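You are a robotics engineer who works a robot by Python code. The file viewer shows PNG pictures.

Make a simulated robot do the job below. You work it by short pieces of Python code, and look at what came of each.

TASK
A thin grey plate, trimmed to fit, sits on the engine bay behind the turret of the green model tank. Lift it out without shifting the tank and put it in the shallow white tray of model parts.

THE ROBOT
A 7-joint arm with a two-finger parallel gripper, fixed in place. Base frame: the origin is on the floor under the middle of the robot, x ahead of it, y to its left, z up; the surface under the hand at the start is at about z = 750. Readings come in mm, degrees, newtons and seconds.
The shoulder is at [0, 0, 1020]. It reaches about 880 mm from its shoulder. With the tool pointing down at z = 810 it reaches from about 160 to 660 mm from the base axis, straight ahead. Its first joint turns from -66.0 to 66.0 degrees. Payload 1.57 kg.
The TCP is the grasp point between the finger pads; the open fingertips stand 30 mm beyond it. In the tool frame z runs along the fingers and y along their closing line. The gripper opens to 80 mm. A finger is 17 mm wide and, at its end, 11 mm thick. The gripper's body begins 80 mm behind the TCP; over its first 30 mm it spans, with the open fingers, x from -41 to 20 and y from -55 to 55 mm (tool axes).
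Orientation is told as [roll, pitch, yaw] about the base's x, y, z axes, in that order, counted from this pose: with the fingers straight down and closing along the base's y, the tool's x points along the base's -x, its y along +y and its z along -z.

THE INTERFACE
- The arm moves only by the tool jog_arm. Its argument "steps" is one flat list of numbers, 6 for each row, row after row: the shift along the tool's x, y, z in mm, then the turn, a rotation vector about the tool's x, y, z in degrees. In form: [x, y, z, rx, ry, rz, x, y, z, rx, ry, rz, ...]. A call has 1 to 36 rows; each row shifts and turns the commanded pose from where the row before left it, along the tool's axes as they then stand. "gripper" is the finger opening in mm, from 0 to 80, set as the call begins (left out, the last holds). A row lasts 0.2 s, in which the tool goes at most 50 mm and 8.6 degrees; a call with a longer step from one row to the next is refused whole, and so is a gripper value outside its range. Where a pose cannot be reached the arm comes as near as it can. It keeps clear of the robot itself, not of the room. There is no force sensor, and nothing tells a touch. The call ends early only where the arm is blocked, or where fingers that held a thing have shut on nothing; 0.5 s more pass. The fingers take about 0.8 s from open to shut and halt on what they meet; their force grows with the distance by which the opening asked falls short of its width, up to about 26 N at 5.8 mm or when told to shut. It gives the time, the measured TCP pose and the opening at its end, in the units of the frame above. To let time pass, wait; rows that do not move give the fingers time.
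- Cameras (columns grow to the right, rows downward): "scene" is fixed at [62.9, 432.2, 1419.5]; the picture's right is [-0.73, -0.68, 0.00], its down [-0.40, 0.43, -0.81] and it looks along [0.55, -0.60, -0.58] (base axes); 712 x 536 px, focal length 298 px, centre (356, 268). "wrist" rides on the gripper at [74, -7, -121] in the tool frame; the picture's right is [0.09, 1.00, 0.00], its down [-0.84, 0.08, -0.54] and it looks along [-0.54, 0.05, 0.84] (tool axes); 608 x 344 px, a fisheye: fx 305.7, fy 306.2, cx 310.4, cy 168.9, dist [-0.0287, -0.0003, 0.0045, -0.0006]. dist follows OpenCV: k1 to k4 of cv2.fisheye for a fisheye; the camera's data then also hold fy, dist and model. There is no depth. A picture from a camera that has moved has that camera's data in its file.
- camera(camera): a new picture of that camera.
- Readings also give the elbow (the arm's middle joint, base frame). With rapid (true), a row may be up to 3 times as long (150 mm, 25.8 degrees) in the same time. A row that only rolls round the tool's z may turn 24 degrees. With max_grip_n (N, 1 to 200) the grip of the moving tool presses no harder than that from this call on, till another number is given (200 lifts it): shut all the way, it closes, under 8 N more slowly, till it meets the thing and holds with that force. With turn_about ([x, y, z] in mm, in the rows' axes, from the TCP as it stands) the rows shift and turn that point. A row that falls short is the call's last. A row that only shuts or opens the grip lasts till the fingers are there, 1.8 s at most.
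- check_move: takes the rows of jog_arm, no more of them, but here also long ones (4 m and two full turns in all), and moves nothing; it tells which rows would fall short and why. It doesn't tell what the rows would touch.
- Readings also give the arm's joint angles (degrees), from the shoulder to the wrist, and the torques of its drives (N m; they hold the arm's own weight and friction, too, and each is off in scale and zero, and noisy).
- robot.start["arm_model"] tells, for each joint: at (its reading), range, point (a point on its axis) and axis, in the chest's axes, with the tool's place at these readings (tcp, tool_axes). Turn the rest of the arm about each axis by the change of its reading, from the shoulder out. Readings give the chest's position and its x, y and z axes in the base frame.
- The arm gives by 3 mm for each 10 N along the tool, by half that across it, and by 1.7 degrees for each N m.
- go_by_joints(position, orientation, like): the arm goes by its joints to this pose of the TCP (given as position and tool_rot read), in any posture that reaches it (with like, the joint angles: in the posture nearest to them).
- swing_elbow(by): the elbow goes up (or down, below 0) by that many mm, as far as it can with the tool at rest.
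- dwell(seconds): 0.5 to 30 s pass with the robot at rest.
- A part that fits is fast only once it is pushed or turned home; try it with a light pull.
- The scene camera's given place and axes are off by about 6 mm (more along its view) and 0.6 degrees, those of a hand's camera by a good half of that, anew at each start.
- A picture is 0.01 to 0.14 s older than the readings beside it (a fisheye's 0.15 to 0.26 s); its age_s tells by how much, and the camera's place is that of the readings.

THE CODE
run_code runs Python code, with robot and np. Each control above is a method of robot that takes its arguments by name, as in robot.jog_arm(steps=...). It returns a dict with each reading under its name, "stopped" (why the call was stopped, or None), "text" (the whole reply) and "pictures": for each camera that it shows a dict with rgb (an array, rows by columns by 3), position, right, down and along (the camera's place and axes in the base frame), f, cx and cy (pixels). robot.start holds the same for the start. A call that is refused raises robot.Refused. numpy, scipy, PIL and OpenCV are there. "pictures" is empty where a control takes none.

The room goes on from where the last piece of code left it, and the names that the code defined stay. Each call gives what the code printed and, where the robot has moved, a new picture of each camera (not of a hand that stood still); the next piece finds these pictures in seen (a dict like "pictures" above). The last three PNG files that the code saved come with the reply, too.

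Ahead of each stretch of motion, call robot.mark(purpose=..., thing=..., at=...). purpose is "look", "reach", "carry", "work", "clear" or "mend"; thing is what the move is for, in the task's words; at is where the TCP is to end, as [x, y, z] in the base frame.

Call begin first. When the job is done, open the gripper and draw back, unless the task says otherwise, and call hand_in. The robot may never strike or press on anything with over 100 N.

Request:
begin()

```text
The code runs in /workdir/runs/start0.
t: 0.0
position: [421.4, -131.3, 1032.6]
tool_rot: [0.0, 0.0, 0.1]
finger_gap: 79.8
joint angles: [17.4, 17.0, 10.7, 86.9, 0.0, 65.4, -17.4]
joint torques: [0.22, -8.03, -8.51, -3.76, -0.06, 0.03, -0.05]
elbow: [157.1, -48.9, 1344.2]
chest position: [0.4, -0.3, 1020.1]
chest axes: [[1.0, 0.0, 0.0], [0.0, 1.0, 0.0], [0.0, 0.0, 1.0]]
at 0 s; pictures: scene, wrist
```

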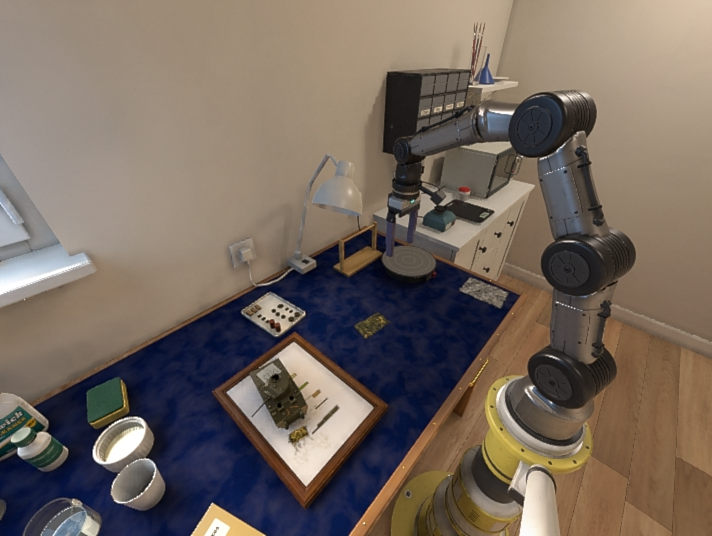

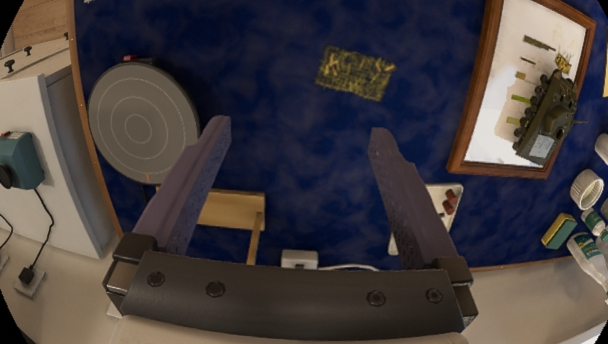

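```python
from PIL import Image
import cv2
print(robot.start.keys())
for k,v in robot.start.items():
    if k not in('pictures','text'): print(k,v)
P=robot.start['pictures']
for c in P: print(c,{k:v for k,v in P[c].items() if k!='rgb'})
def zoom(p,box,s,name):
    im=Image.fromarray(p['rgb']).crop(box)
    im=im.resize((im.width*s,im.height*s),Image.BICUBIC); im.save(name)
zoom(P['scene'],(220,280,380,480),6,'a.png')
zoom(P['wrist'],(480,30,608,190),7,'b.png')
```

```text
dict_keys(['stopped', 'text', 't', 'position', 'tool_rot', 'finger_gap', 'joint angles', 'joint torques', 'elbow', 'chest position', 'chest axes', 'pictures', 'arm_model'])
stopped None
t 0.0
position [421.4, -131.3, 1032.6]
tool_rot [0.0, 0.0, 0.1]
finger_gap 79.8
joint angles [17.4, 17.0, 10.7, 86.9, 0.0, 65.4, -17.4]
joint torques [0.22, -8.03, -8.51, -3.76, -0.06, 0.03, -0.05]
elbow [157.1, -48.9, 1344.2]
chest position [0.4, -0.3, 1020.1]
chest axes [[1.0, 0.0, 0.0], [0.0, 1.0, 0.0], [0.0, 0.0, 1.0]]
arm_model {'at': [17.38, 16.95, 10.75, 86.86, 0.0, 65.44, -17.38], 'range': [[-64.0, 64.0], [-84.0, 118.0], [-26.0, 95.0], [2.0, 147.0], [-164.0, 164.0], [-115.0, 115.0], [-172.0, 172.0]], 'point': [[0.0, 0.0, -118.0], [0.0, 0.0, 0.0], [51.4, -16.1, 176.8], [157.6, -49.3, 327.1], [249.7, -78.1, 314.5], [421.1, -131.8, 232.4], [421.1, -131.8, 166.4]], 'axis': [[0.0, 0.0, -1.0], [0.2987, 0.9544, 0.0], [0.2987, 0.9544, 0.0], [0.2987, 0.9544, 0.0], [0.868, -0.2716, -0.4156], [0.2986, 0.9544, 0.0], [0.0, 0.0, -1.0]], 'slides': [False, False, False, False, False, False, False], 'tcp': [421.1, -131.8, 11.4], 'tool_axes': [[-1.0, 0.0, 0.0], [0.0, 1.0, 0.0], [0.0, 0.0, -1.0]]}
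scene {'position': array([  62.9,  432.2, 1419.5]), 'right': array([-0.7333, -0.6799,  0.    ]), 'down': array([-0.3963,  0.4274, -0.8126]), 'along': array([ 0.5525, -0.5959, -0.5829]), 'f': 298.0, 'cx': 356.0, 'cy': 268.0, 'age_s': 0.125}
wrist {'position': array([ 349.1, -140.3, 1151.7]), 'right': array([-9.240e-02,  9.957e-01, -2.000e-04]), 'down': array([0.8361, 0.0777, 0.543 ]), 'along': array([ 0.5407,  0.0499, -0.8397]), 'f': 305.7, 'cx': 310.4, 'cy': 168.9, 'fy': 306.2, 'dist': array([-0.0287, -0.0003,  0.0045, -0.0006]), 'model': 'fisheye', 'age_s': 0.195}
at 0 s; pictures: a.png, b.png
```

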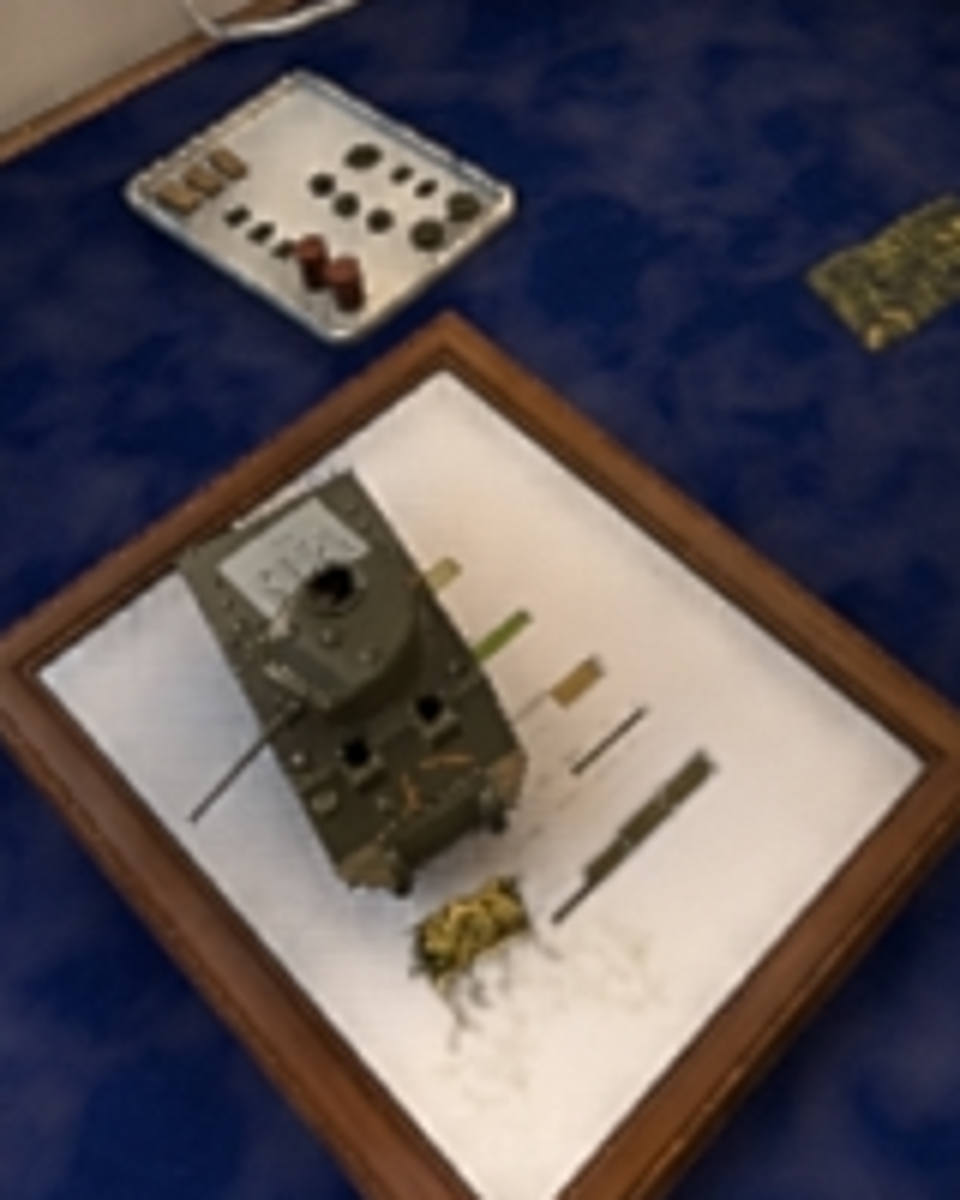

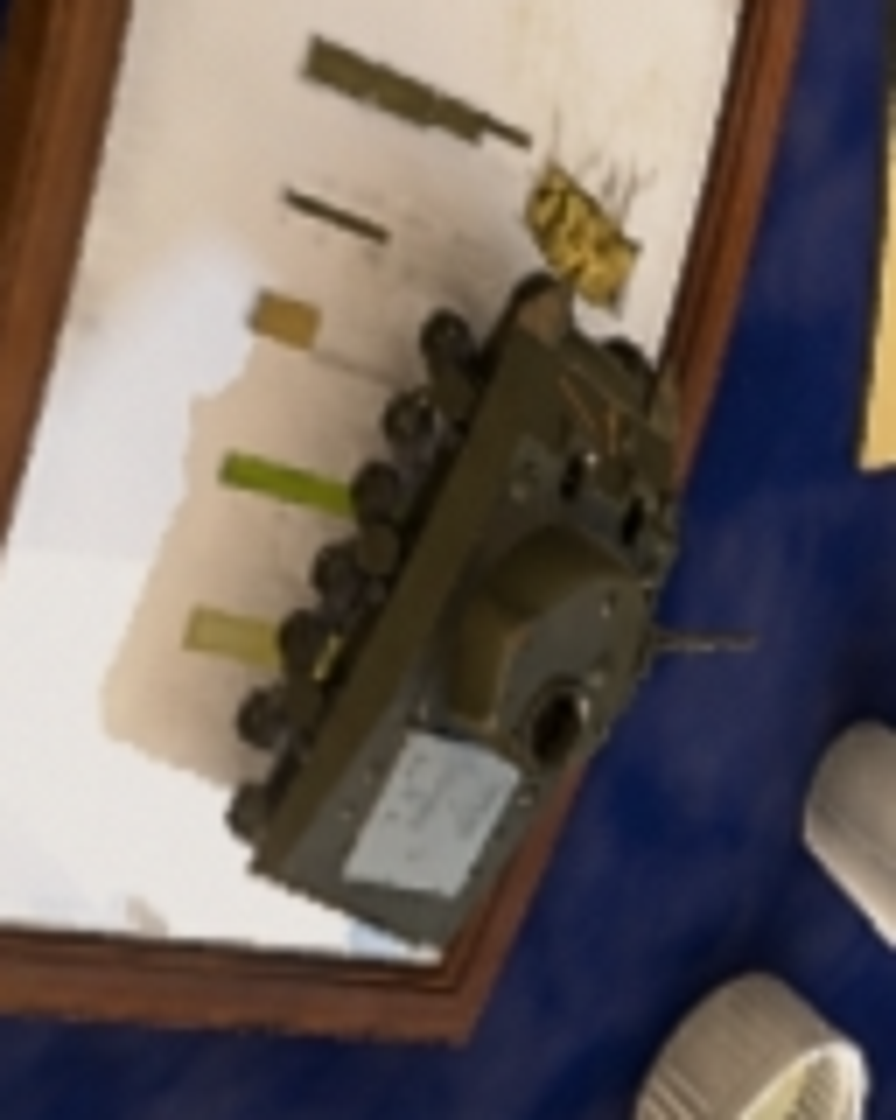

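```python
from scipy.spatial.transform import Rotation as Rot
def ray(p,u,v):
    if p.get('model')=='fisheye':
        K=np.array([[p['f'],0,p['cx']],[0,p['fy'],p['cy']],[0,0,1.]])
        xd=(u-p['cx'])/p['f']; yd=(v-p['cy'])/p['fy']; td=np.hypot(xd,yd); th=td;k=p['dist']
        for _ in range(20): th=td/(1+k[0]*th**2+k[1]*th**4+k[2]*th**6+k[3]*th**8)
        d=np.array([xd/td*np.sin(th),yd/td*np.sin(th),np.cos(th)])
    else: d=np.array([(u-p['cx'])/p['f'],(v-p['cy'])/p['f'],1])
    w=d[0]*np.array(p['right'])+d[1]*np.array(p['down'])+d[2]*np.array(p['along'])
    return np.array(p['position'],float),w/np.linalg.norm(w)
def proj(p,X):
    X=np.atleast_2d(X)-p['position']; c=np.stack([X@p['right'],X@p['down'],X@p['along']],1)
    if p.get('model')=='fisheye':
        r=np.hypot(c[:,0],c[:,1]); th=np.arctan2(r,c[:,2]);k=p['dist']
        td=th*(1+k[0]*th**2+k[1]*th**4+k[2]*th**6+k[3]*th**8)
        return np.stack([p['cx']+p['f']*td*c[:,0]/r,p['cy']+p['fy']*td*c[:,1]/r],1)
    return np.stack([p['cx']+p['f']*c[:,0]/c[:,2],p['cy']+p['f']*c[:,1]/c[:,2]],1)
def tri(obs):
    A=np.zeros((3,3));b=np.zeros(3);rs=[]
    for p,u,v in obs:
        o,d=ray(p,u,v);M=np.eye(3)-np.outer(d,d);A+=M;b+=M@o;rs.append((o,M))
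    X=np.linalg.solve(A,b); return X.round(1),[round(float(np.linalg.norm(M@(X-o))),1) for o,M in rs]
def onz(p,u,v,z):
    o,d=ray(p,u,v);return (o+d*(z-o[2])/d[2]).round(1)
S0=P['scene'];W0=P['wrist']
s=lambda x,y:(S0,220+(x+.5)/6-.5,280+(y+.5)/6-.5)
w=lambda x,y:(W0,480+(x+.5)/7-.5,30+(y+.5)/7-.5)
for n,a,b in [('c1',(316,497),(345,878)),('c2',(218,565),(455,897)),('c3',(370,550),(412,732)),('cupola',(332,583),(557,728)),('gun',(192,820),(755,640)),('h1',(430,708),(572,478)),('h2',(355,752),(632,520)),('green',(527,617),(225,465)),('paper corner',(38,675),(440,962)),('hull',(350,472),(255,868))]:
    print(n,tri([s(*a),w(*b)]))
for a in [(298,70),(125,195),(335,342),(517,200)]:print(onz(*s(*a),760))
```

```text
c1 (array([519.6, 235. , 804. ]), [5.6, 5.6])
c2 (array([520.8, 279.4, 803.3]), [6.1, 6.1])
c3 (array([480.1, 235.4, 806.6]), [6.4, 6.4])
cupola (array([463.4, 260.6, 828.7]), [6.4, 6.4])
gun (array([430.8, 342.8, 816.4]), [5.4, 5.4])
h1 (array([410.5, 259.5, 805.7]), [5.4, 5.4])
h2 (array([415.8, 288. , 805.6]), [6.2, 6.2])
green (array([442.4, 193.4, 755.5]), [5.6, 5.6])
paper corner (array([565.4, 344.3, 754.5]), [6.6, 6.6])
hull (array([526.5, 214.7, 793.6]), [6.5, 6.5])
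[813.   60.1 760. ]
[792.9 179.9 760. ]
[627.9 163.5 760. ]
[639.2  42.5 760. ]
at 0 s; pictures: none, as the robot has not moved
```

```python
R0=np.diag([-1.,1,-1])
def Rm(rpy): return Rot.from_euler('xyz',rpy,degrees=True).as_matrix()@R0
def rpy_of(R): return Rot.from_matrix(R@R0.T).as_euler('xyz',degrees=True)
cmd={'p':np.array(robot.start['position'],float),'R':Rm(robot.start['tool_rot'])}
def rows_from(poses,p,R):
    rows=[]
    for q,Q in poses:
        rows+=list(R.T@(q-p))+list(Rot.from_matrix(R.T@Q).as_rotvec(degrees=True)); p,R=q,Q
    return [float(x) for x in rows]
def line(p1,R1,v=35,wv=6,p0=None,Rs=None,n=None):
    p0=cmd['p'] if p0 is None else p0; Rs=cmd['R'] if Rs is None else Rs
    p1=np.array(p1,float); rv=Rot.from_matrix(Rs.T@R1).as_rotvec()
    if n is None: n=int(max(2,np.ceil(1.3*np.linalg.norm(p1-p0)/v),np.ceil(1.3*np.degrees(np.linalg.norm(rv))/wv)))
    out=[]
    for i in range(1,n+1):
        t=i/n; s_=0.4*t+0.6*(3*t*t-2*t**3)
        out.append((p0+(p1-p0)*s_,Rs@Rot.from_rotvec(rv*s_).as_matrix()))
    return out
def run(poses,**kw):
    r=robot.jog_arm(steps=rows_from(poses,cmd['p'],cmd['R']),**kw)
    cmd['p'],cmd['R']=poses[-1]
    print({k:r[k] for k in ('t','stopped','position','tool_rot','finger_gap','joint angles','joint torques')})
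    return r
robot.mark(purpose='reach',thing='thin grey plate',at=[500,257,900])
r=run(line([481,164,932],Rm([0,0,4]),v=45))
```

```text
{'t': 2.5, 'stopped': None, 'position': [482.0, 163.4, 930.5], 'tool_rot': [-0.4, 0.1, 3.8], 'finger_gap': 79.8, 'joint angles': [-18.9, 31.8, 14.0, 76.9, -0.4, 57.4, 15.4], 'joint torques': [0.26, -10.93, -8.99, -3.4, 0.06, -0.08, -0.03]}
at 2 s; pictures: scene, wrist
```

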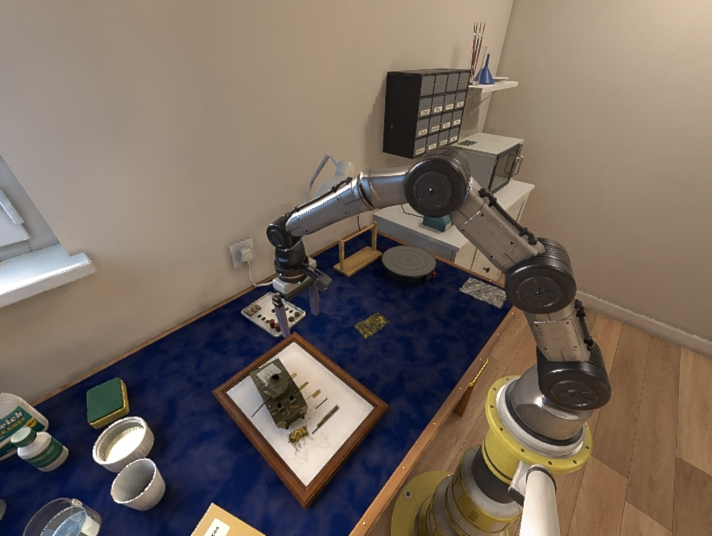

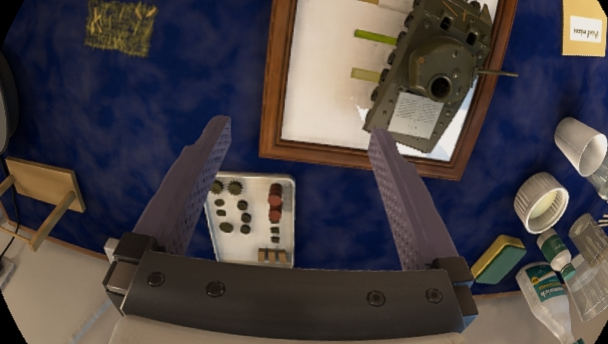

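```python
def avg(c,n=6):
    ps=[robot.camera(camera=c)['pictures'][c] for _ in range(n)]
    p=dict(ps[-1]); p['rgb']=np.mean([q['rgb'].astype(float) for q in ps],0).round().astype(np.uint8); return p
W1=avg('wrist'); S1=avg('scene')
zoom(W1,(355,55,475,165),9,'a.png')
zoom(W1,(195,160,315,280),8,'b.png')
print(W1['position'])
```

```text
[ 409.7  153.1 1052.9]
at 2 s; pictures: a.png, b.png
```

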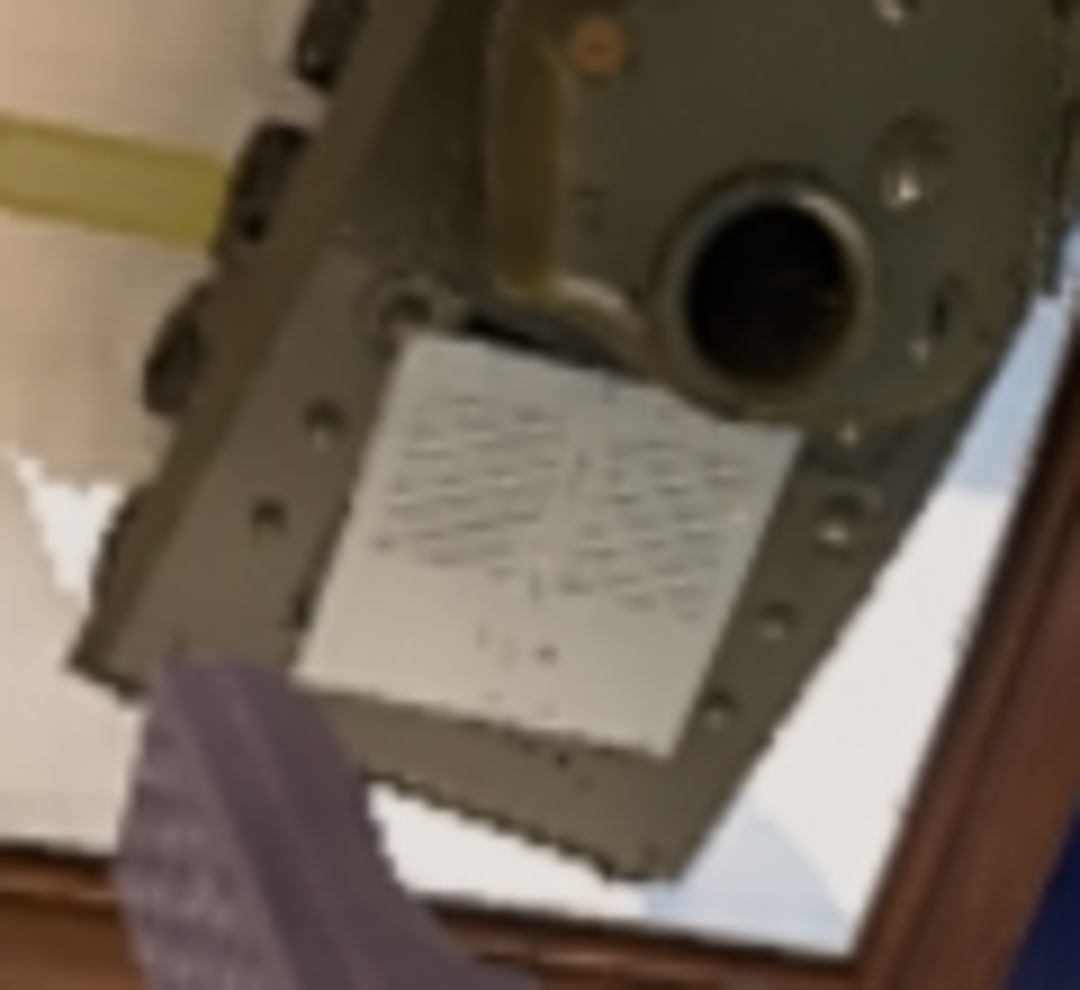

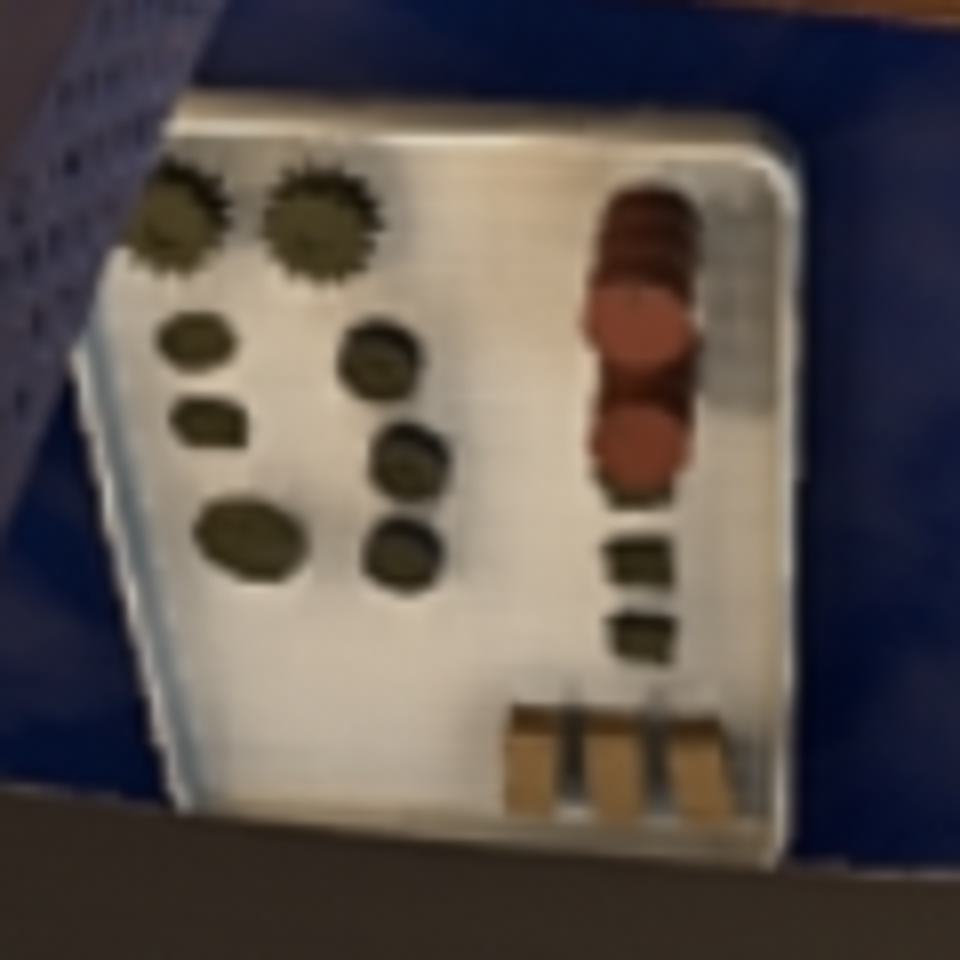

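```python
def zf(p,x0,y0,k): return lambda x,y:(p,x0+(x+.5)/k-.5,y0+(y+.5)/k-.5)
w1=zf(W1,355,55,9); t1=zf(W1,195,160,8)
for n,a,b in [('c1',(296,680),(345,878)),('c2',(668,757),(455,897)),('c3',(408,333),(412,732)),('c4',(803,432),(520,765)),('cupola',(770,292),(557,728)),('paper corner',(850,955),(440,962)),('hull',(68,660),(255,868))]:
    print(n,tri([w1(*a),w(*b)]))
for a in [(790,150),(780,860),(185,810),(170,125),(250,540),(403,555),(403,595),(260,583),(505,710),(505,810),(610,640),(350,700),(650,230),(320,220),(380,360),(408,462),(500,330)]:print(a,onz(*t1(*a),755))
```

```text
c1 (array([519.7, 244.2, 791.4]), [0.2, 0.2])
c2 (array([521.2, 291.2, 789.2]), [0.3, 0.3])
c3 (array([478.7, 244.9, 793.3]), [0.2, 0.2])
c4 (array([480.9, 293.3, 790.3]), [0.7, 0.7])
cupola (array([461.1, 271.8, 815.2]), [0.4, 0.4])
paper corner (array([566.8, 357.4, 739.1]), [0.5, 0.5])
hull (array([525.6, 221.5, 782. ]), [0.5, 0.5])
(790, 150) [615.2 163.6 755. ]
(780, 860) [779.8 182.  755. ]
(185, 810) [791.5  65.  755. ]
(170, 125) [626.6  69.  755. ]
(250, 540) [712.5  80.8 755. ]
(403, 555) [710.3 108.1 755. ]
(403, 595) [720.2 108.3 755. ]
(260, 583) [722.9  82.4 755. ]
(505, 710) [746.5 127.6 755. ]
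(505, 810) [775.5 128.7 755. ]
(610, 640) [724.  145.3 755. ]
(350, 700) [750.2  98.8 755. ]
(650, 230) [633.3 144.4 755. ]
(320, 220) [640.4  93.1 755. ]
(380, 360) [666.9 103.4 755. ]
(408, 462) [688.2 108.5 755. ]
(500, 330) [657.  122.6 755. ]
at 2 s; pictures: none, as the robot has not moved
```

```python
robot.mark(purpose='reach',thing='thin grey plate',at=[503,265,880])
r=run(line([503,265,880],Rm([0,0,0]),v=35),gripper=62)
W2=avg('wrist'); S2=avg('scene')
zoom(W2,(245,50,385,170),8,'a.png')
zoom(S2,(220,300,330,440),7,'b.png')
```

```text
{'t': 3.8, 'stopped': None, 'position': [503.2, 265.1, 878.9], 'tool_rot': [-0.2, 0.1, 0.1], 'finger_gap': 62.1, 'joint angles': [-27.8, 46.2, 11.4, 62.8, -0.3, 59.8, 27.8], 'joint torques': [0.69, -12.56, -9.69, -3.36, 0.04, -0.02, -0.1]}
at 4 s; pictures: scene, wrist, a.png, b.png
```

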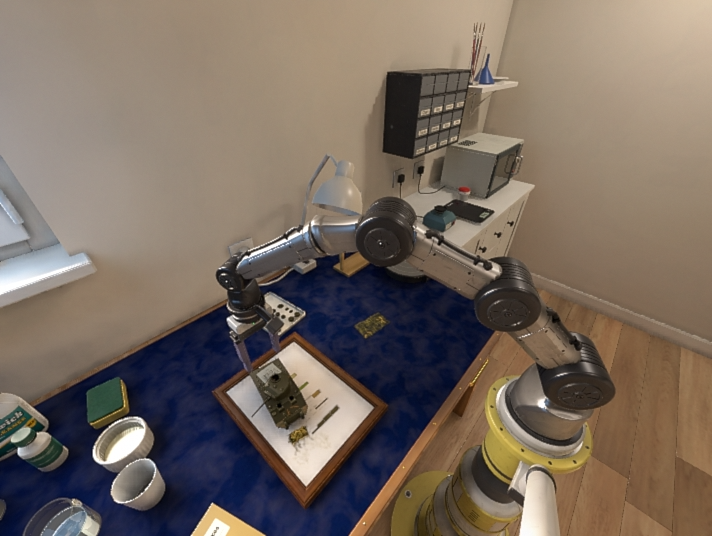

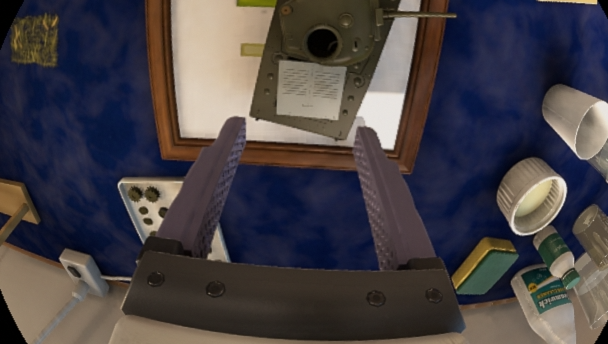

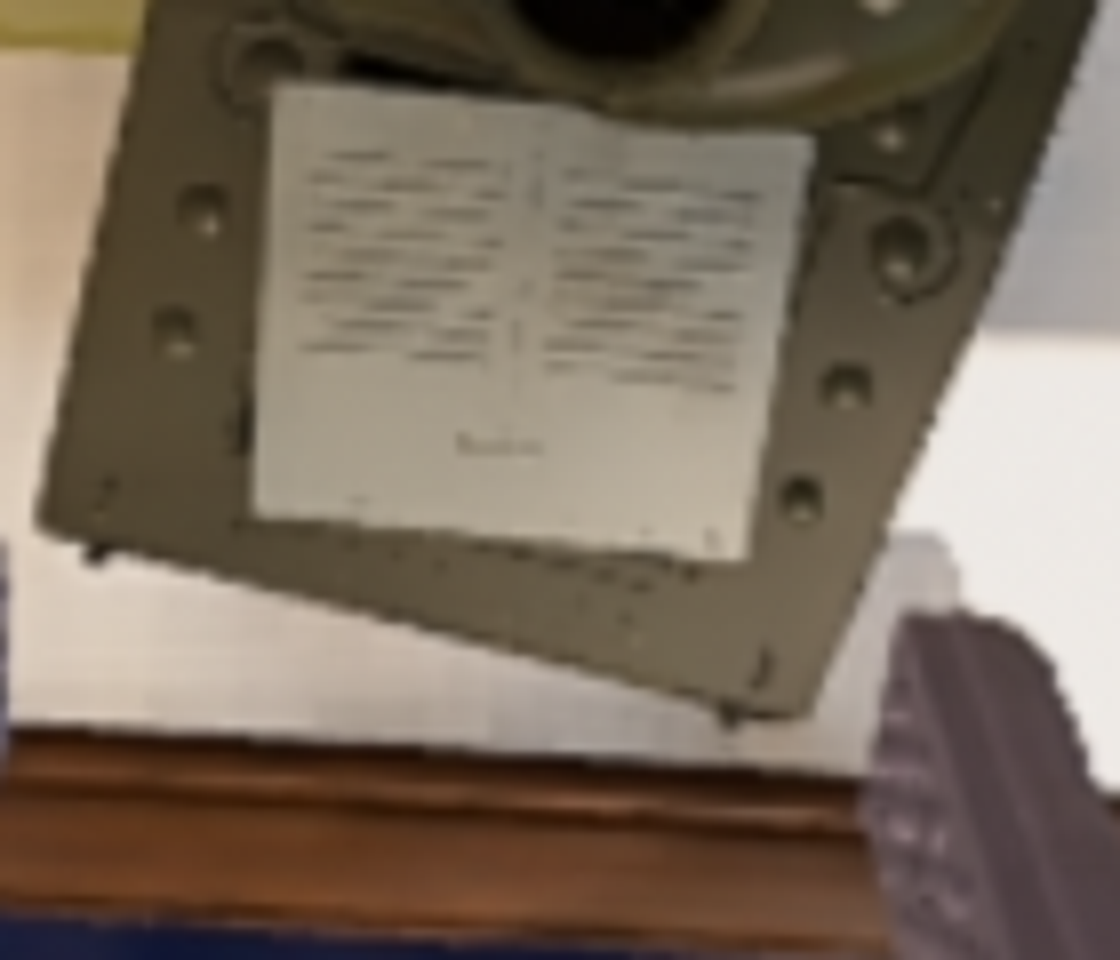

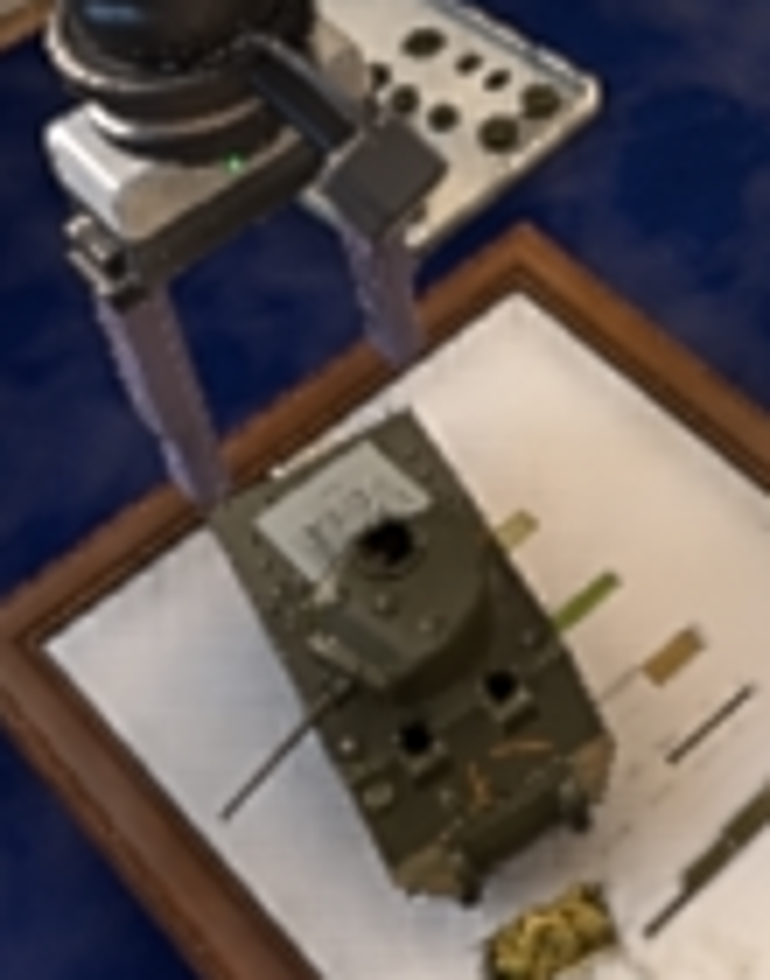

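```python
w2=zf(W2,245,50,8)
pts=[('c1',(253,516),(296,680),(345,878)),('c2',(748,561),(668,757),(455,897)),('c3',(272,84),(408,333),(412,732)),('c4',(816,137),(803,432),(520,765)),('hull',(36,522),(68,660),(255,868)),('hull2',(808,716),(680,882),None),('capL1',(203,208),(323,420),None),('capL2',(175,333),(267,517),None),('capR1',(846,386),(773,622),None),('capR2',(801,498),(716,708),None),('capR0',(898,250),(838,518),None)]
for n,a,b,c in pts:
    print(n,tri([w2(*a),w1(*b)]),tri([w2(*a),w(*c)]) if c else '')
def ortho(p,x0,x1,y0,y1,z,res):
    xs=np.arange(x0,x1,res);ys=np.arange(y0,y1,res);X,Y=np.meshgrid(xs,ys,indexing='ij')
    Z=z(X,Y) if callable(z) else np.full_like(X,z,dtype=float)
    uv=proj(p,np.stack([X.ravel(),Y.ravel(),Z.ravel()],1)).reshape(X.shape+(2,)).astype(np.float32)
    return cv2.remap(p['rgb'],uv[...,0],uv[...,1],cv2.INTER_CUBIC)
ims=[ortho(p,250,850,-150,550,740,1.) for p in (W0,W1,W2,S0)]
Image.fromarray(np.vstack([np.hstack(ims[:2]),np.hstack(ims[2:])])).save('a.png')
ims=[ortho(p,440,560,205,325,791,.2) for p in (W0,W1,W2,S0)]
Image.fromarray(np.vstack([np.hstack(ims[:2]),np.hstack(ims[2:])])).save('b.png')
zoom(W2,(195,100,405,200),6,'c.png')
```

```text
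c1 (array([515.5, 240.6, 801.8]), [0.0, 0.0]) (array([517.9, 240.1, 795.3]), [0.2, 0.2])
c2 (array([515.8, 284.4, 802.1]), [0.3, 0.3]) (array([518.8, 285.5, 793.9]), [0.1, 0.1])
c3 (array([475.5, 240.5, 805.8]), [0.1, 0.1]) (array([477. , 239.8, 798. ]), [0.2, 0.2])
c4 (array([475.5, 284.3, 807.2]), [0.2, 0.2]) (array([478.5, 285.7, 796.7]), [0.8, 0.8])
hull (array([522.2, 219.2, 791. ]), [0.1, 0.1]) (array([524. , 218.2, 785.4]), [0.5, 0.5])
hull2 (array([531.1, 292.3, 800.5]), [0.2, 0.2]) 
capL1 (array([486.9, 235.2, 803.5]), [0.1, 0.1]) 
capL2 (array([498.9, 233. , 801.1]), [0.2, 0.2]) 
capR1 (array([497.8, 290.4, 803.3]), [0.1, 0.1]) 
capR2 (array([509.4, 288.3, 801.4]), [0.2, 0.2]) 
capR0 (array([484.5, 292.7, 805.2]), [0.1, 0.1])
at 4 s; pictures: a.png, b.png, c.png
```

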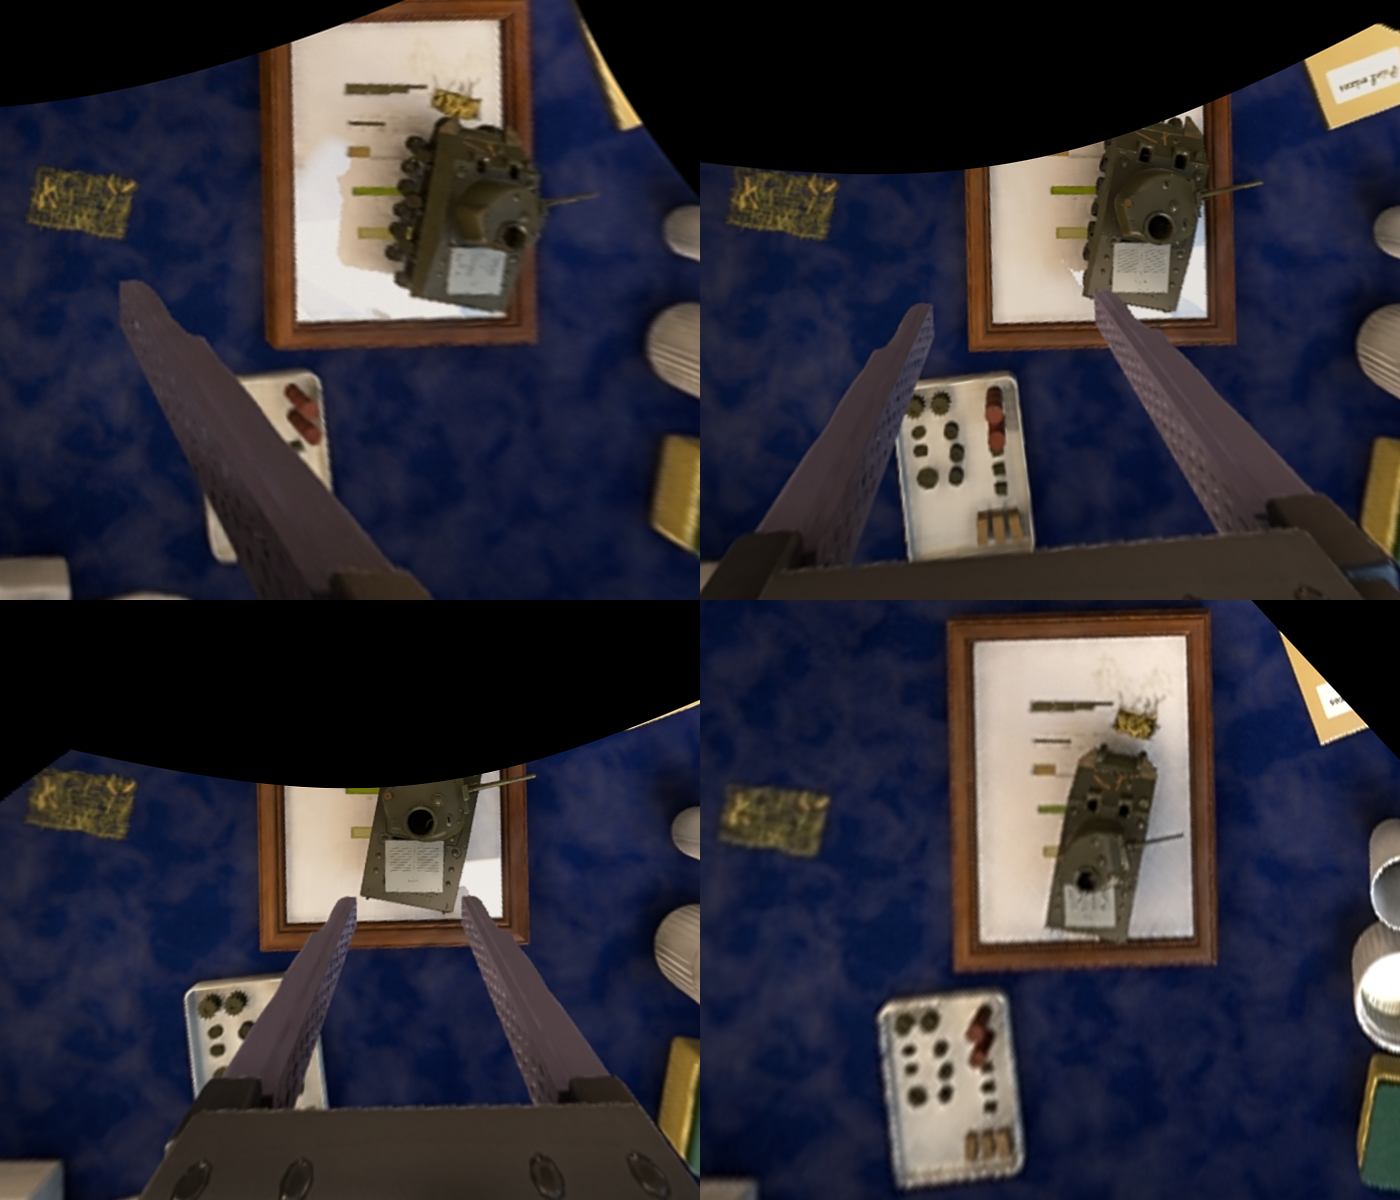

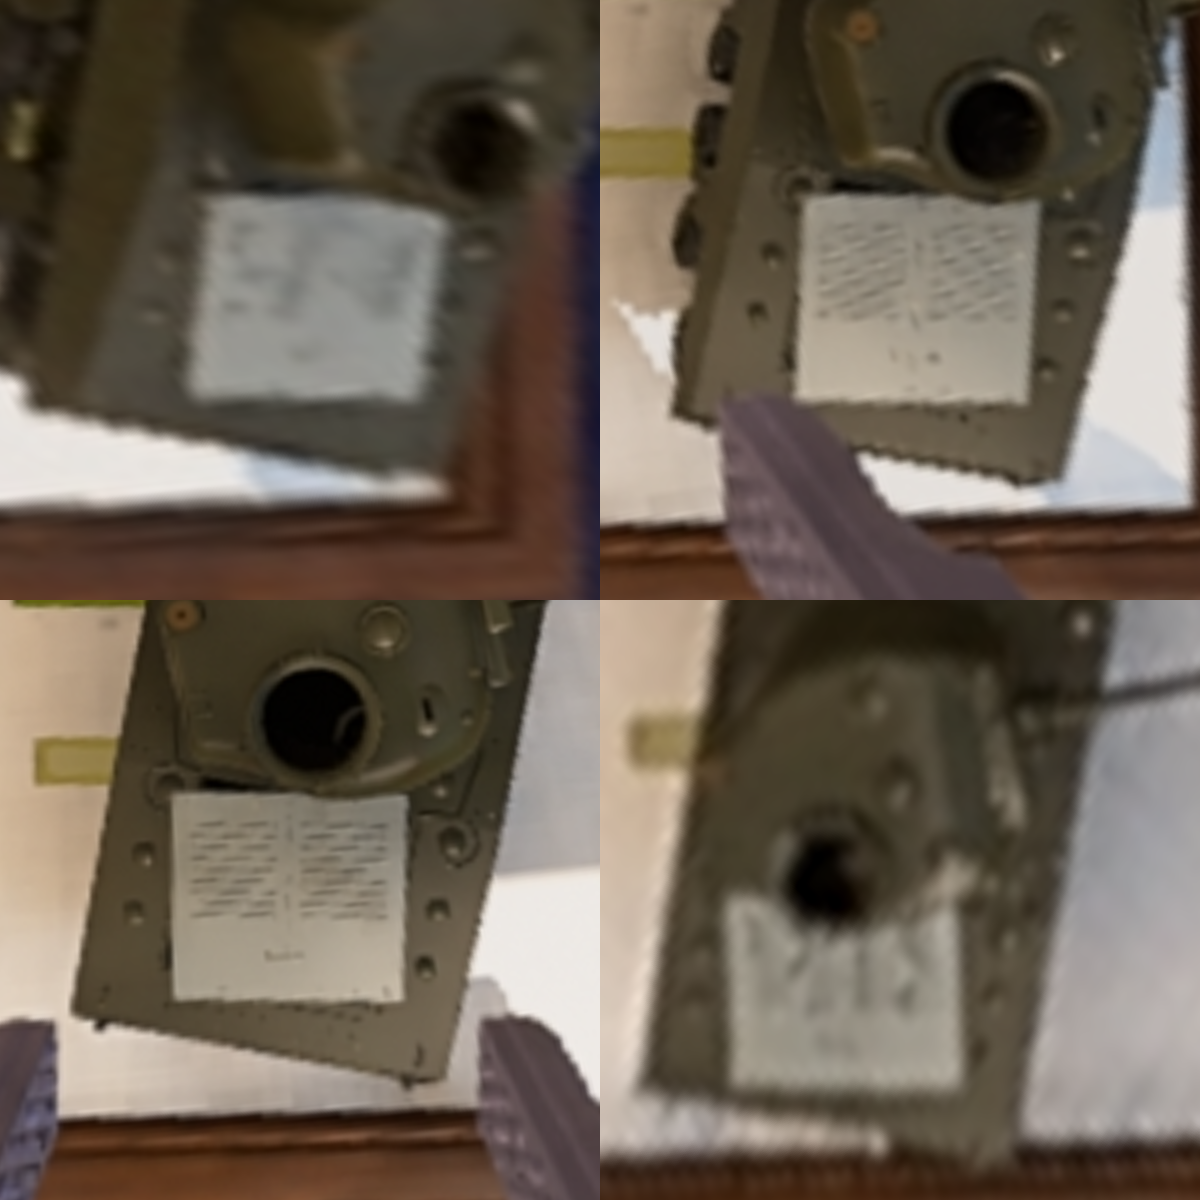

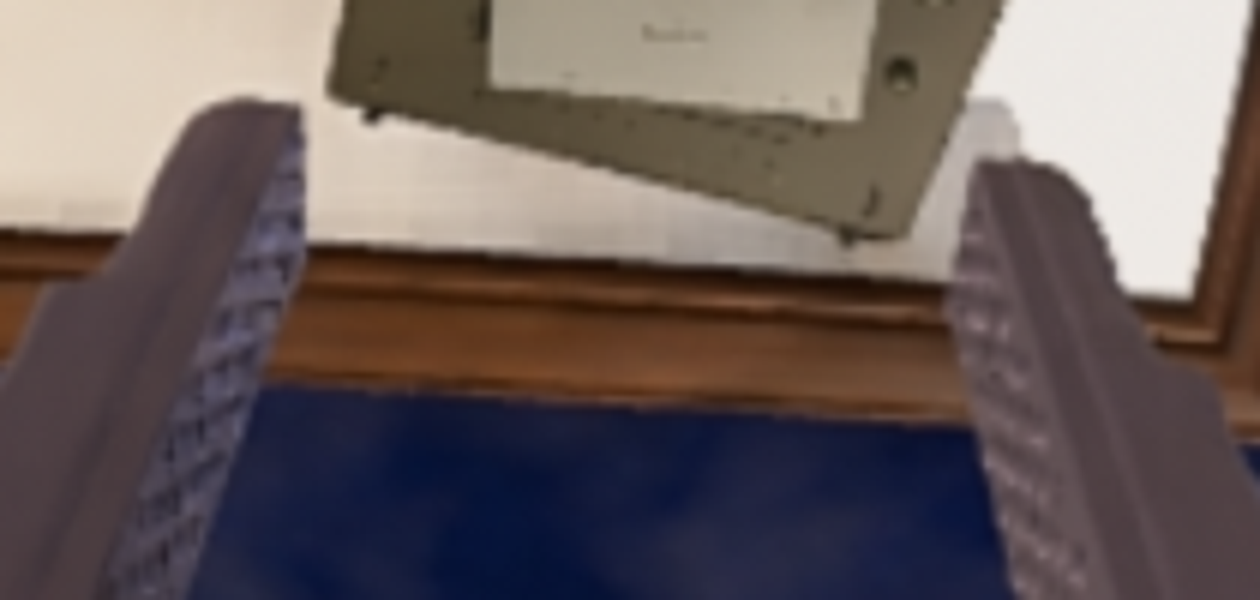

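```python
from scipy.optimize import least_squares
from scipy import ndimage as ndi
for p in (W0,W1,W2): print(p['position'],p['right'],p['down'],p['along'])
def feltmask(im):
    f=cv2.GaussianBlur(im,(0,0),1).astype(float)
    return (f[...,2]>f[...,0]+8)&(f[...,2]>f[...,1]+12)&(f.sum(2)<210)&(f[...,0]<55)
def hp(im):
    f=im.astype(np.float32); g=f[...,0]+f[...,1]
    return cv2.GaussianBlur(g,(0,0),1.5)-cv2.GaussianBlur(g,(0,0),12)
def fingermask(p):
    m=np.full(p['rgb'].shape,255,np.uint8)
    if p.get('model')=='fisheye':
        for poly in ([(205,110),(250,110),(250,150),(215,265),(110,265),(125,225),(180,145)],[(350,120),(395,120),(420,160),(475,260),(375,275),(350,160)],[(90,245),(480,262),(480,344),(90,344)]):
            cv2.fillPoly(m,[np.array(poly,np.int32)],(0,0,0))
    q=dict(p);q['rgb']=m;return q
def ties(views,z=750,h=22,sr=14):
    box=(250,900,-250,600)
    O=[ortho(p,*box,z,1.) for p in views]
    M=[ndi.binary_erosion(ndi.binary_closing(feltmask(o),iterations=1)&(ortho(fingermask(p),*box,z,1.)[...,0]>250),iterations=4) for o,p in zip(O,views)]
    H=[]
    for o,m in zip(O,M):
        g=o.astype(np.float32)[...,:2].sum(2); mf=m.astype(np.float32)
        b=lambda s_:cv2.GaussianBlur(g*mf,(0,0),s_)/(cv2.GaussianBlur(mf,(0,0),s_)+1e-4)
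        H.append((b(1.5)-b(12))*mf)
    out=[]
    for i in range(h+sr,O[0].shape[0]-h-sr,25):
        for j in range(h+sr,O[0].shape[1]-h-sr,25):
            ok=[k for k in range(len(views)) if M[k][i-h:i+h+1,j-h:j+h+1].mean()>.97]
            if len(ok)<2: continue
            ref=1 if 1 in ok else ok[0]
            ob=[(ref,*proj(views[ref],[box[0]+i,box[2]+j,z])[0])]
            for k in ok:
                if k==ref: continue
                c=cv2.matchTemplate(H[k][i-h-sr:i+h+sr+1,j-h-sr:j+h+sr+1],H[ref][i-h:i+h+1,j-h:j+h+1],cv2.TM_CCOEFF_NORMED)
                a,b_=np.unravel_index(c.argmax(),c.shape)
                if c.max()<.8 or min(a,b_)==0 or max(a,b_)==2*sr: continue
                da=.5*(c[a-1,b_]-c[a+1,b_])/(c[a-1,b_]-2*c[a,b_]+c[a+1,b_]); db=.5*(c[a,b_-1]-c[a,b_+1])/(c[a,b_-1]-2*c[a,b_]+c[a,b_+1])
                ob.append((k,*proj(views[k],[box[0]+i+a+da-sr,box[2]+j+b_+db-sr,z])[0]))
            if len(ob)>1: out.append(ob)
    return out
V=[W0,W1,W2,S2]
T=ties(V); print(len(T),[sum(any(o[0]==k for o in t) for t in T) for k in range(4)])
def adj(p,dt,dr):
    q=dict(p);R=Rot.from_rotvec(np.radians(dr)).as_matrix()
    q['position']=np.array(p['position'])+dt
    for k in('right','down','along'): q[k]=R@np.array(p[k])
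    return q
def cams(V,x):
    out=[]
    for k,p in enumerate(V):
        e=x[7+6*k:13+6*k]
        if p.get('model')=='fisheye':
            B=np.stack([p['right'],p['down'],p['along']],1)
            out.append(adj(p,B@x[:3]+e[:3],B@x[3:6]+e[3:]))
        else: out.append(adj(p,e[:3],e[3:]))
    return out
def rays(p,uv):
    uv=np.atleast_2d(uv)
    if p.get('model')=='fisheye':
        xd=(uv[:,0]-p['cx'])/p['f']; yd=(uv[:,1]-p['cy'])/p['fy']; td=np.hypot(xd,yd); th=td;k=p['dist']
        for _ in range(8): th=td/(1+k[0]*th**2+k[1]*th**4+k[2]*th**6+k[3]*th**8)
        d=np.stack([xd/td*np.sin(th),yd/td*np.sin(th),np.cos(th)],1)
    else: d=np.stack([(uv[:,0]-p['cx'])/p['f'],(uv[:,1]-p['cy'])/p['f'],np.ones(len(uv))],1)
    w_=d@np.stack([p['right'],p['down'],p['along']]); return w_/np.linalg.norm(w_,axis=1)[:,None]
def BA(V,T,F,st=.7,sr_=.25):
    A=T+F;n=len(A);nt=len(T)
    idx=[np.array([i for i,t in enumerate(A) for o in t if o[0]==k],int) for k in range(len(V))]
    uv=[np.array([o[1:] for t in A for o in t if o[0]==k]) for k in range(len(V))]
    def solve(x):
        C=cams(V,x);M=np.zeros((n,3,3));b=np.zeros((n,3))
        for k,c in enumerate(C):
            d=rays(c,uv[k]); L=(770-c['position'][2])/d[:,2]
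            m=(np.eye(3)-d[:,:,None]*d[:,None,:])*((300/L)**2)[:,None,None]
            M[idx[k]]+=m;b[idx[k]]+=m@c['position']
        M[:nt,2,2]+=1e4;b[:nt,2]+=1e4*(750+x[6])
        return C,np.linalg.solve(M,b[...,None])[...,0]
    sig=np.concatenate([[2.5]*3,[.3]*3,[20]]+[[st]*3+[sr_]*3 if p.get('model')=='fisheye' else [6]*3+[.6]*3 for p in V])
    def res(x):
        C,X=solve(x)
        e=np.concatenate([(proj(c,X[idx[k]])-uv[k]).ravel() for k,c in enumerate(C)])/.3
        e=np.sign(e)*np.sqrt(2*(np.sqrt(1+e*e)-1))
        return np.concatenate([e,x/sig])
    o=least_squares(res,np.zeros(len(sig)),diff_step=None,x_scale=sig)
    C,X=solve(o.x); sd=np.sqrt(np.diag(np.linalg.inv(o.jac.T@o.jac)))
    print('rms',np.std(o.fun[:-len(sig)])*.3,'mount',o.x[:6].round(2),sd[:6].round(2),'zt',750+o.x[6],sd[6]); print(o.x[7:].reshape(-1,6).round(2))
    return C,X[nt:],o.x
F=[[(2,*w2(*a)[1:]),(1,*w1(*b)[1:])]+([(0,*w(*c)[1:])] if c and n!='c4' else []) for n,a,b,c in pts]
C,X,xx=BA(V,T,F)
T=ties(C,750+xx[6],sr=5);print(len(T))
C,X,xx=BA(V,T,F)
for p_,x in zip(pts,X):print(p_[0],x.round(1))
```

```text
[ 349.1 -140.3 1151.7] [-9.240e-02  9.957e-01 -2.000e-04] [0.8361 0.0777 0.543 ] [ 0.5407  0.0499 -0.8397]
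[ 409.7  153.1 1052.9] [-0.1585  0.9873 -0.0067] [0.8303 0.137  0.5402] [ 0.5343  0.0801 -0.8415]
[ 431.6  258.  1000.3] [-0.0942  0.9955 -0.0057] [0.8375 0.0824 0.5402] [ 0.5383  0.0461 -0.8415]
144 [95, 118, 90, 87]
rms 0.07573515377402547 mount [-0.74 -0.35 -0.09 -0.01  0.21  0.13] [1.17 1.43 0.84 0.14 0.14 0.16] zt 738.71997668155 1.6071280965514885
[[ 0.09  0.41  0.57  0.1   0.01  0.04]
 [ 0.04 -0.97 -1.16  0.03 -0.01 -0.05]
 [-0.08  0.51  0.59  0.04  0.01  0.02]
 [-3.8   4.63  0.8   0.22  0.64 -0.21]]
268
rms 0.05808191619600017 mount [-0.81 -0.03 -0.14  0.02  0.2   0.13] [0.69 0.6  0.75 0.13 0.14 0.15] zt 738.7404158698928 1.0944184672362889
[[ 0.15  0.51  0.93  0.09  0.04  0.03]
 [ 0.06 -0.92 -1.26  0.03 -0.01 -0.06]
 [-0.16  0.33  0.37  0.05 -0.01  0.02]
 [-3.69  6.01 -0.51  0.13  0.58 -0.29]]
c1 [516.5 240.8 798.7]
c2 [517.2 285.5 798.2]
c3 [476.1 240.7 802.1]
c4 [476.2 285.5 803.2]
hull [522.9 219.2 788.4]
hull2 [533.1 293.7 796. ]
capL1 [487.7 235.3 800.2]
capL2 [499.9 233.1 797.8]
capR1 [499.1 291.8 798.9]
capR2 [510.9 289.6 797.1]
capR0 [485.6 294.1 800.8]
at 4 s; pictures: none, as the robot has not moved
```

```python
def grid(im,x0,y0,res,step=10):
    im=im.copy()
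    for x in np.arange(np.ceil(x0/step)*step,x0+im.shape[0]*res,step):
        i=int(round((x-x0)/res)); im[i,::6]=(255,0,0); cv2.putText(im,str(int(x)),(0,i-2),0,.4,(255,60,60),1)
    for y in np.arange(np.ceil(y0/step)*step,y0+im.shape[1]*res,step):
        j=int(round((y-y0)/res)); im[::6,j]=(255,0,0); cv2.putText(im,str(int(y)),(j+1,10),0,.4,(255,60,60),1)
    return im
ims=[grid(ortho(p,610,840,30,200,741,.3),610,30,.3,20) for p in (C[1],C[3],C[0])]
Image.fromarray(np.hstack(ims)).save('a.png')
def z2(p,box,k):
    im=Image.fromarray(p['rgb']).crop(box); a=np.array(im.resize((im.width*k,im.height*k),Image.BICUBIC)).astype(float)
    return (255*(a/255)**.7).astype(np.uint8)
Image.fromarray(np.vstack([np.hstack([z2(W1,(195,108,245,158),12),z2(W1,(358,118,408,168),12)]),np.hstack([z2(W2,(205,108,255,158),12),z2(W2,(345,118,395,168),12)])])).save('b.png')
```

```text
Traceback (most recent call last):
  File "code9", line 9, in <module>
    ims=[grid(ortho(p,610,840,30,200,741,.3),610,30,.3,20) for p in (C[1],C[3],C[0])]
         ~~~~^^^^^^^^^^^^^^^^^^^^^^^^^^^^^^^^^^^^^^^^^^^^^
  File "code9", line 5, in grid
    i=int(round((x-x0)/res)); im[i,::6]=(255,0,0); cv2.putText(im,str(int(x)),(0,i-2),0,.4,(255,60,60),1)
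                              ~~^^^^^^^
IndexError: index 767 is out of bounds for axis 0 with size 767
at 4 s; pictures: none, as the robot has not moved
```

```python
def grid(im,x0,y0,res,step=10):
    im=im.copy()
    for x in np.arange(np.ceil(x0/step)*step,x0+(im.shape[0]-1)*res,step):
        i=int(round((x-x0)/res)); im[i,::6]=(255,0,0); cv2.putText(im,str(int(x)),(0,i-2),0,.4,(255,60,60),1)
    for y in np.arange(np.ceil(y0/step)*step,y0+(im.shape[1]-1)*res,step):
        j=int(round((y-y0)/res)); im[::6,j]=(255,0,0); cv2.putText(im,str(int(y)),(j+1,10),0,.4,(255,60,60),1)
    return im
ims=[grid(ortho(p,610,840,30,200,741,.3),610,30,.3,20) for p in (C[1],C[3],C[0])]
Image.fromarray(np.hstack(ims)).save('a.png')
def z2(p,box,k):
    im=Image.fromarray(p['rgb']).crop(box); a=np.array(im.resize((im.width*k,im.height*k),Image.BICUBIC)).astype(float)
    return (255*(a/255)**.7).astype(np.uint8)
Image.fromarray(np.vstack([np.hstack([z2(W1,(195,108,245,158),12),z2(W1,(358,118,408,168),12)]),np.hstack([z2(W2,(205,108,255,158),12),z2(W2,(345,118,395,168),12)])])).save('b.png')
```

```text
at 4 s; pictures: a.png, b.png
```

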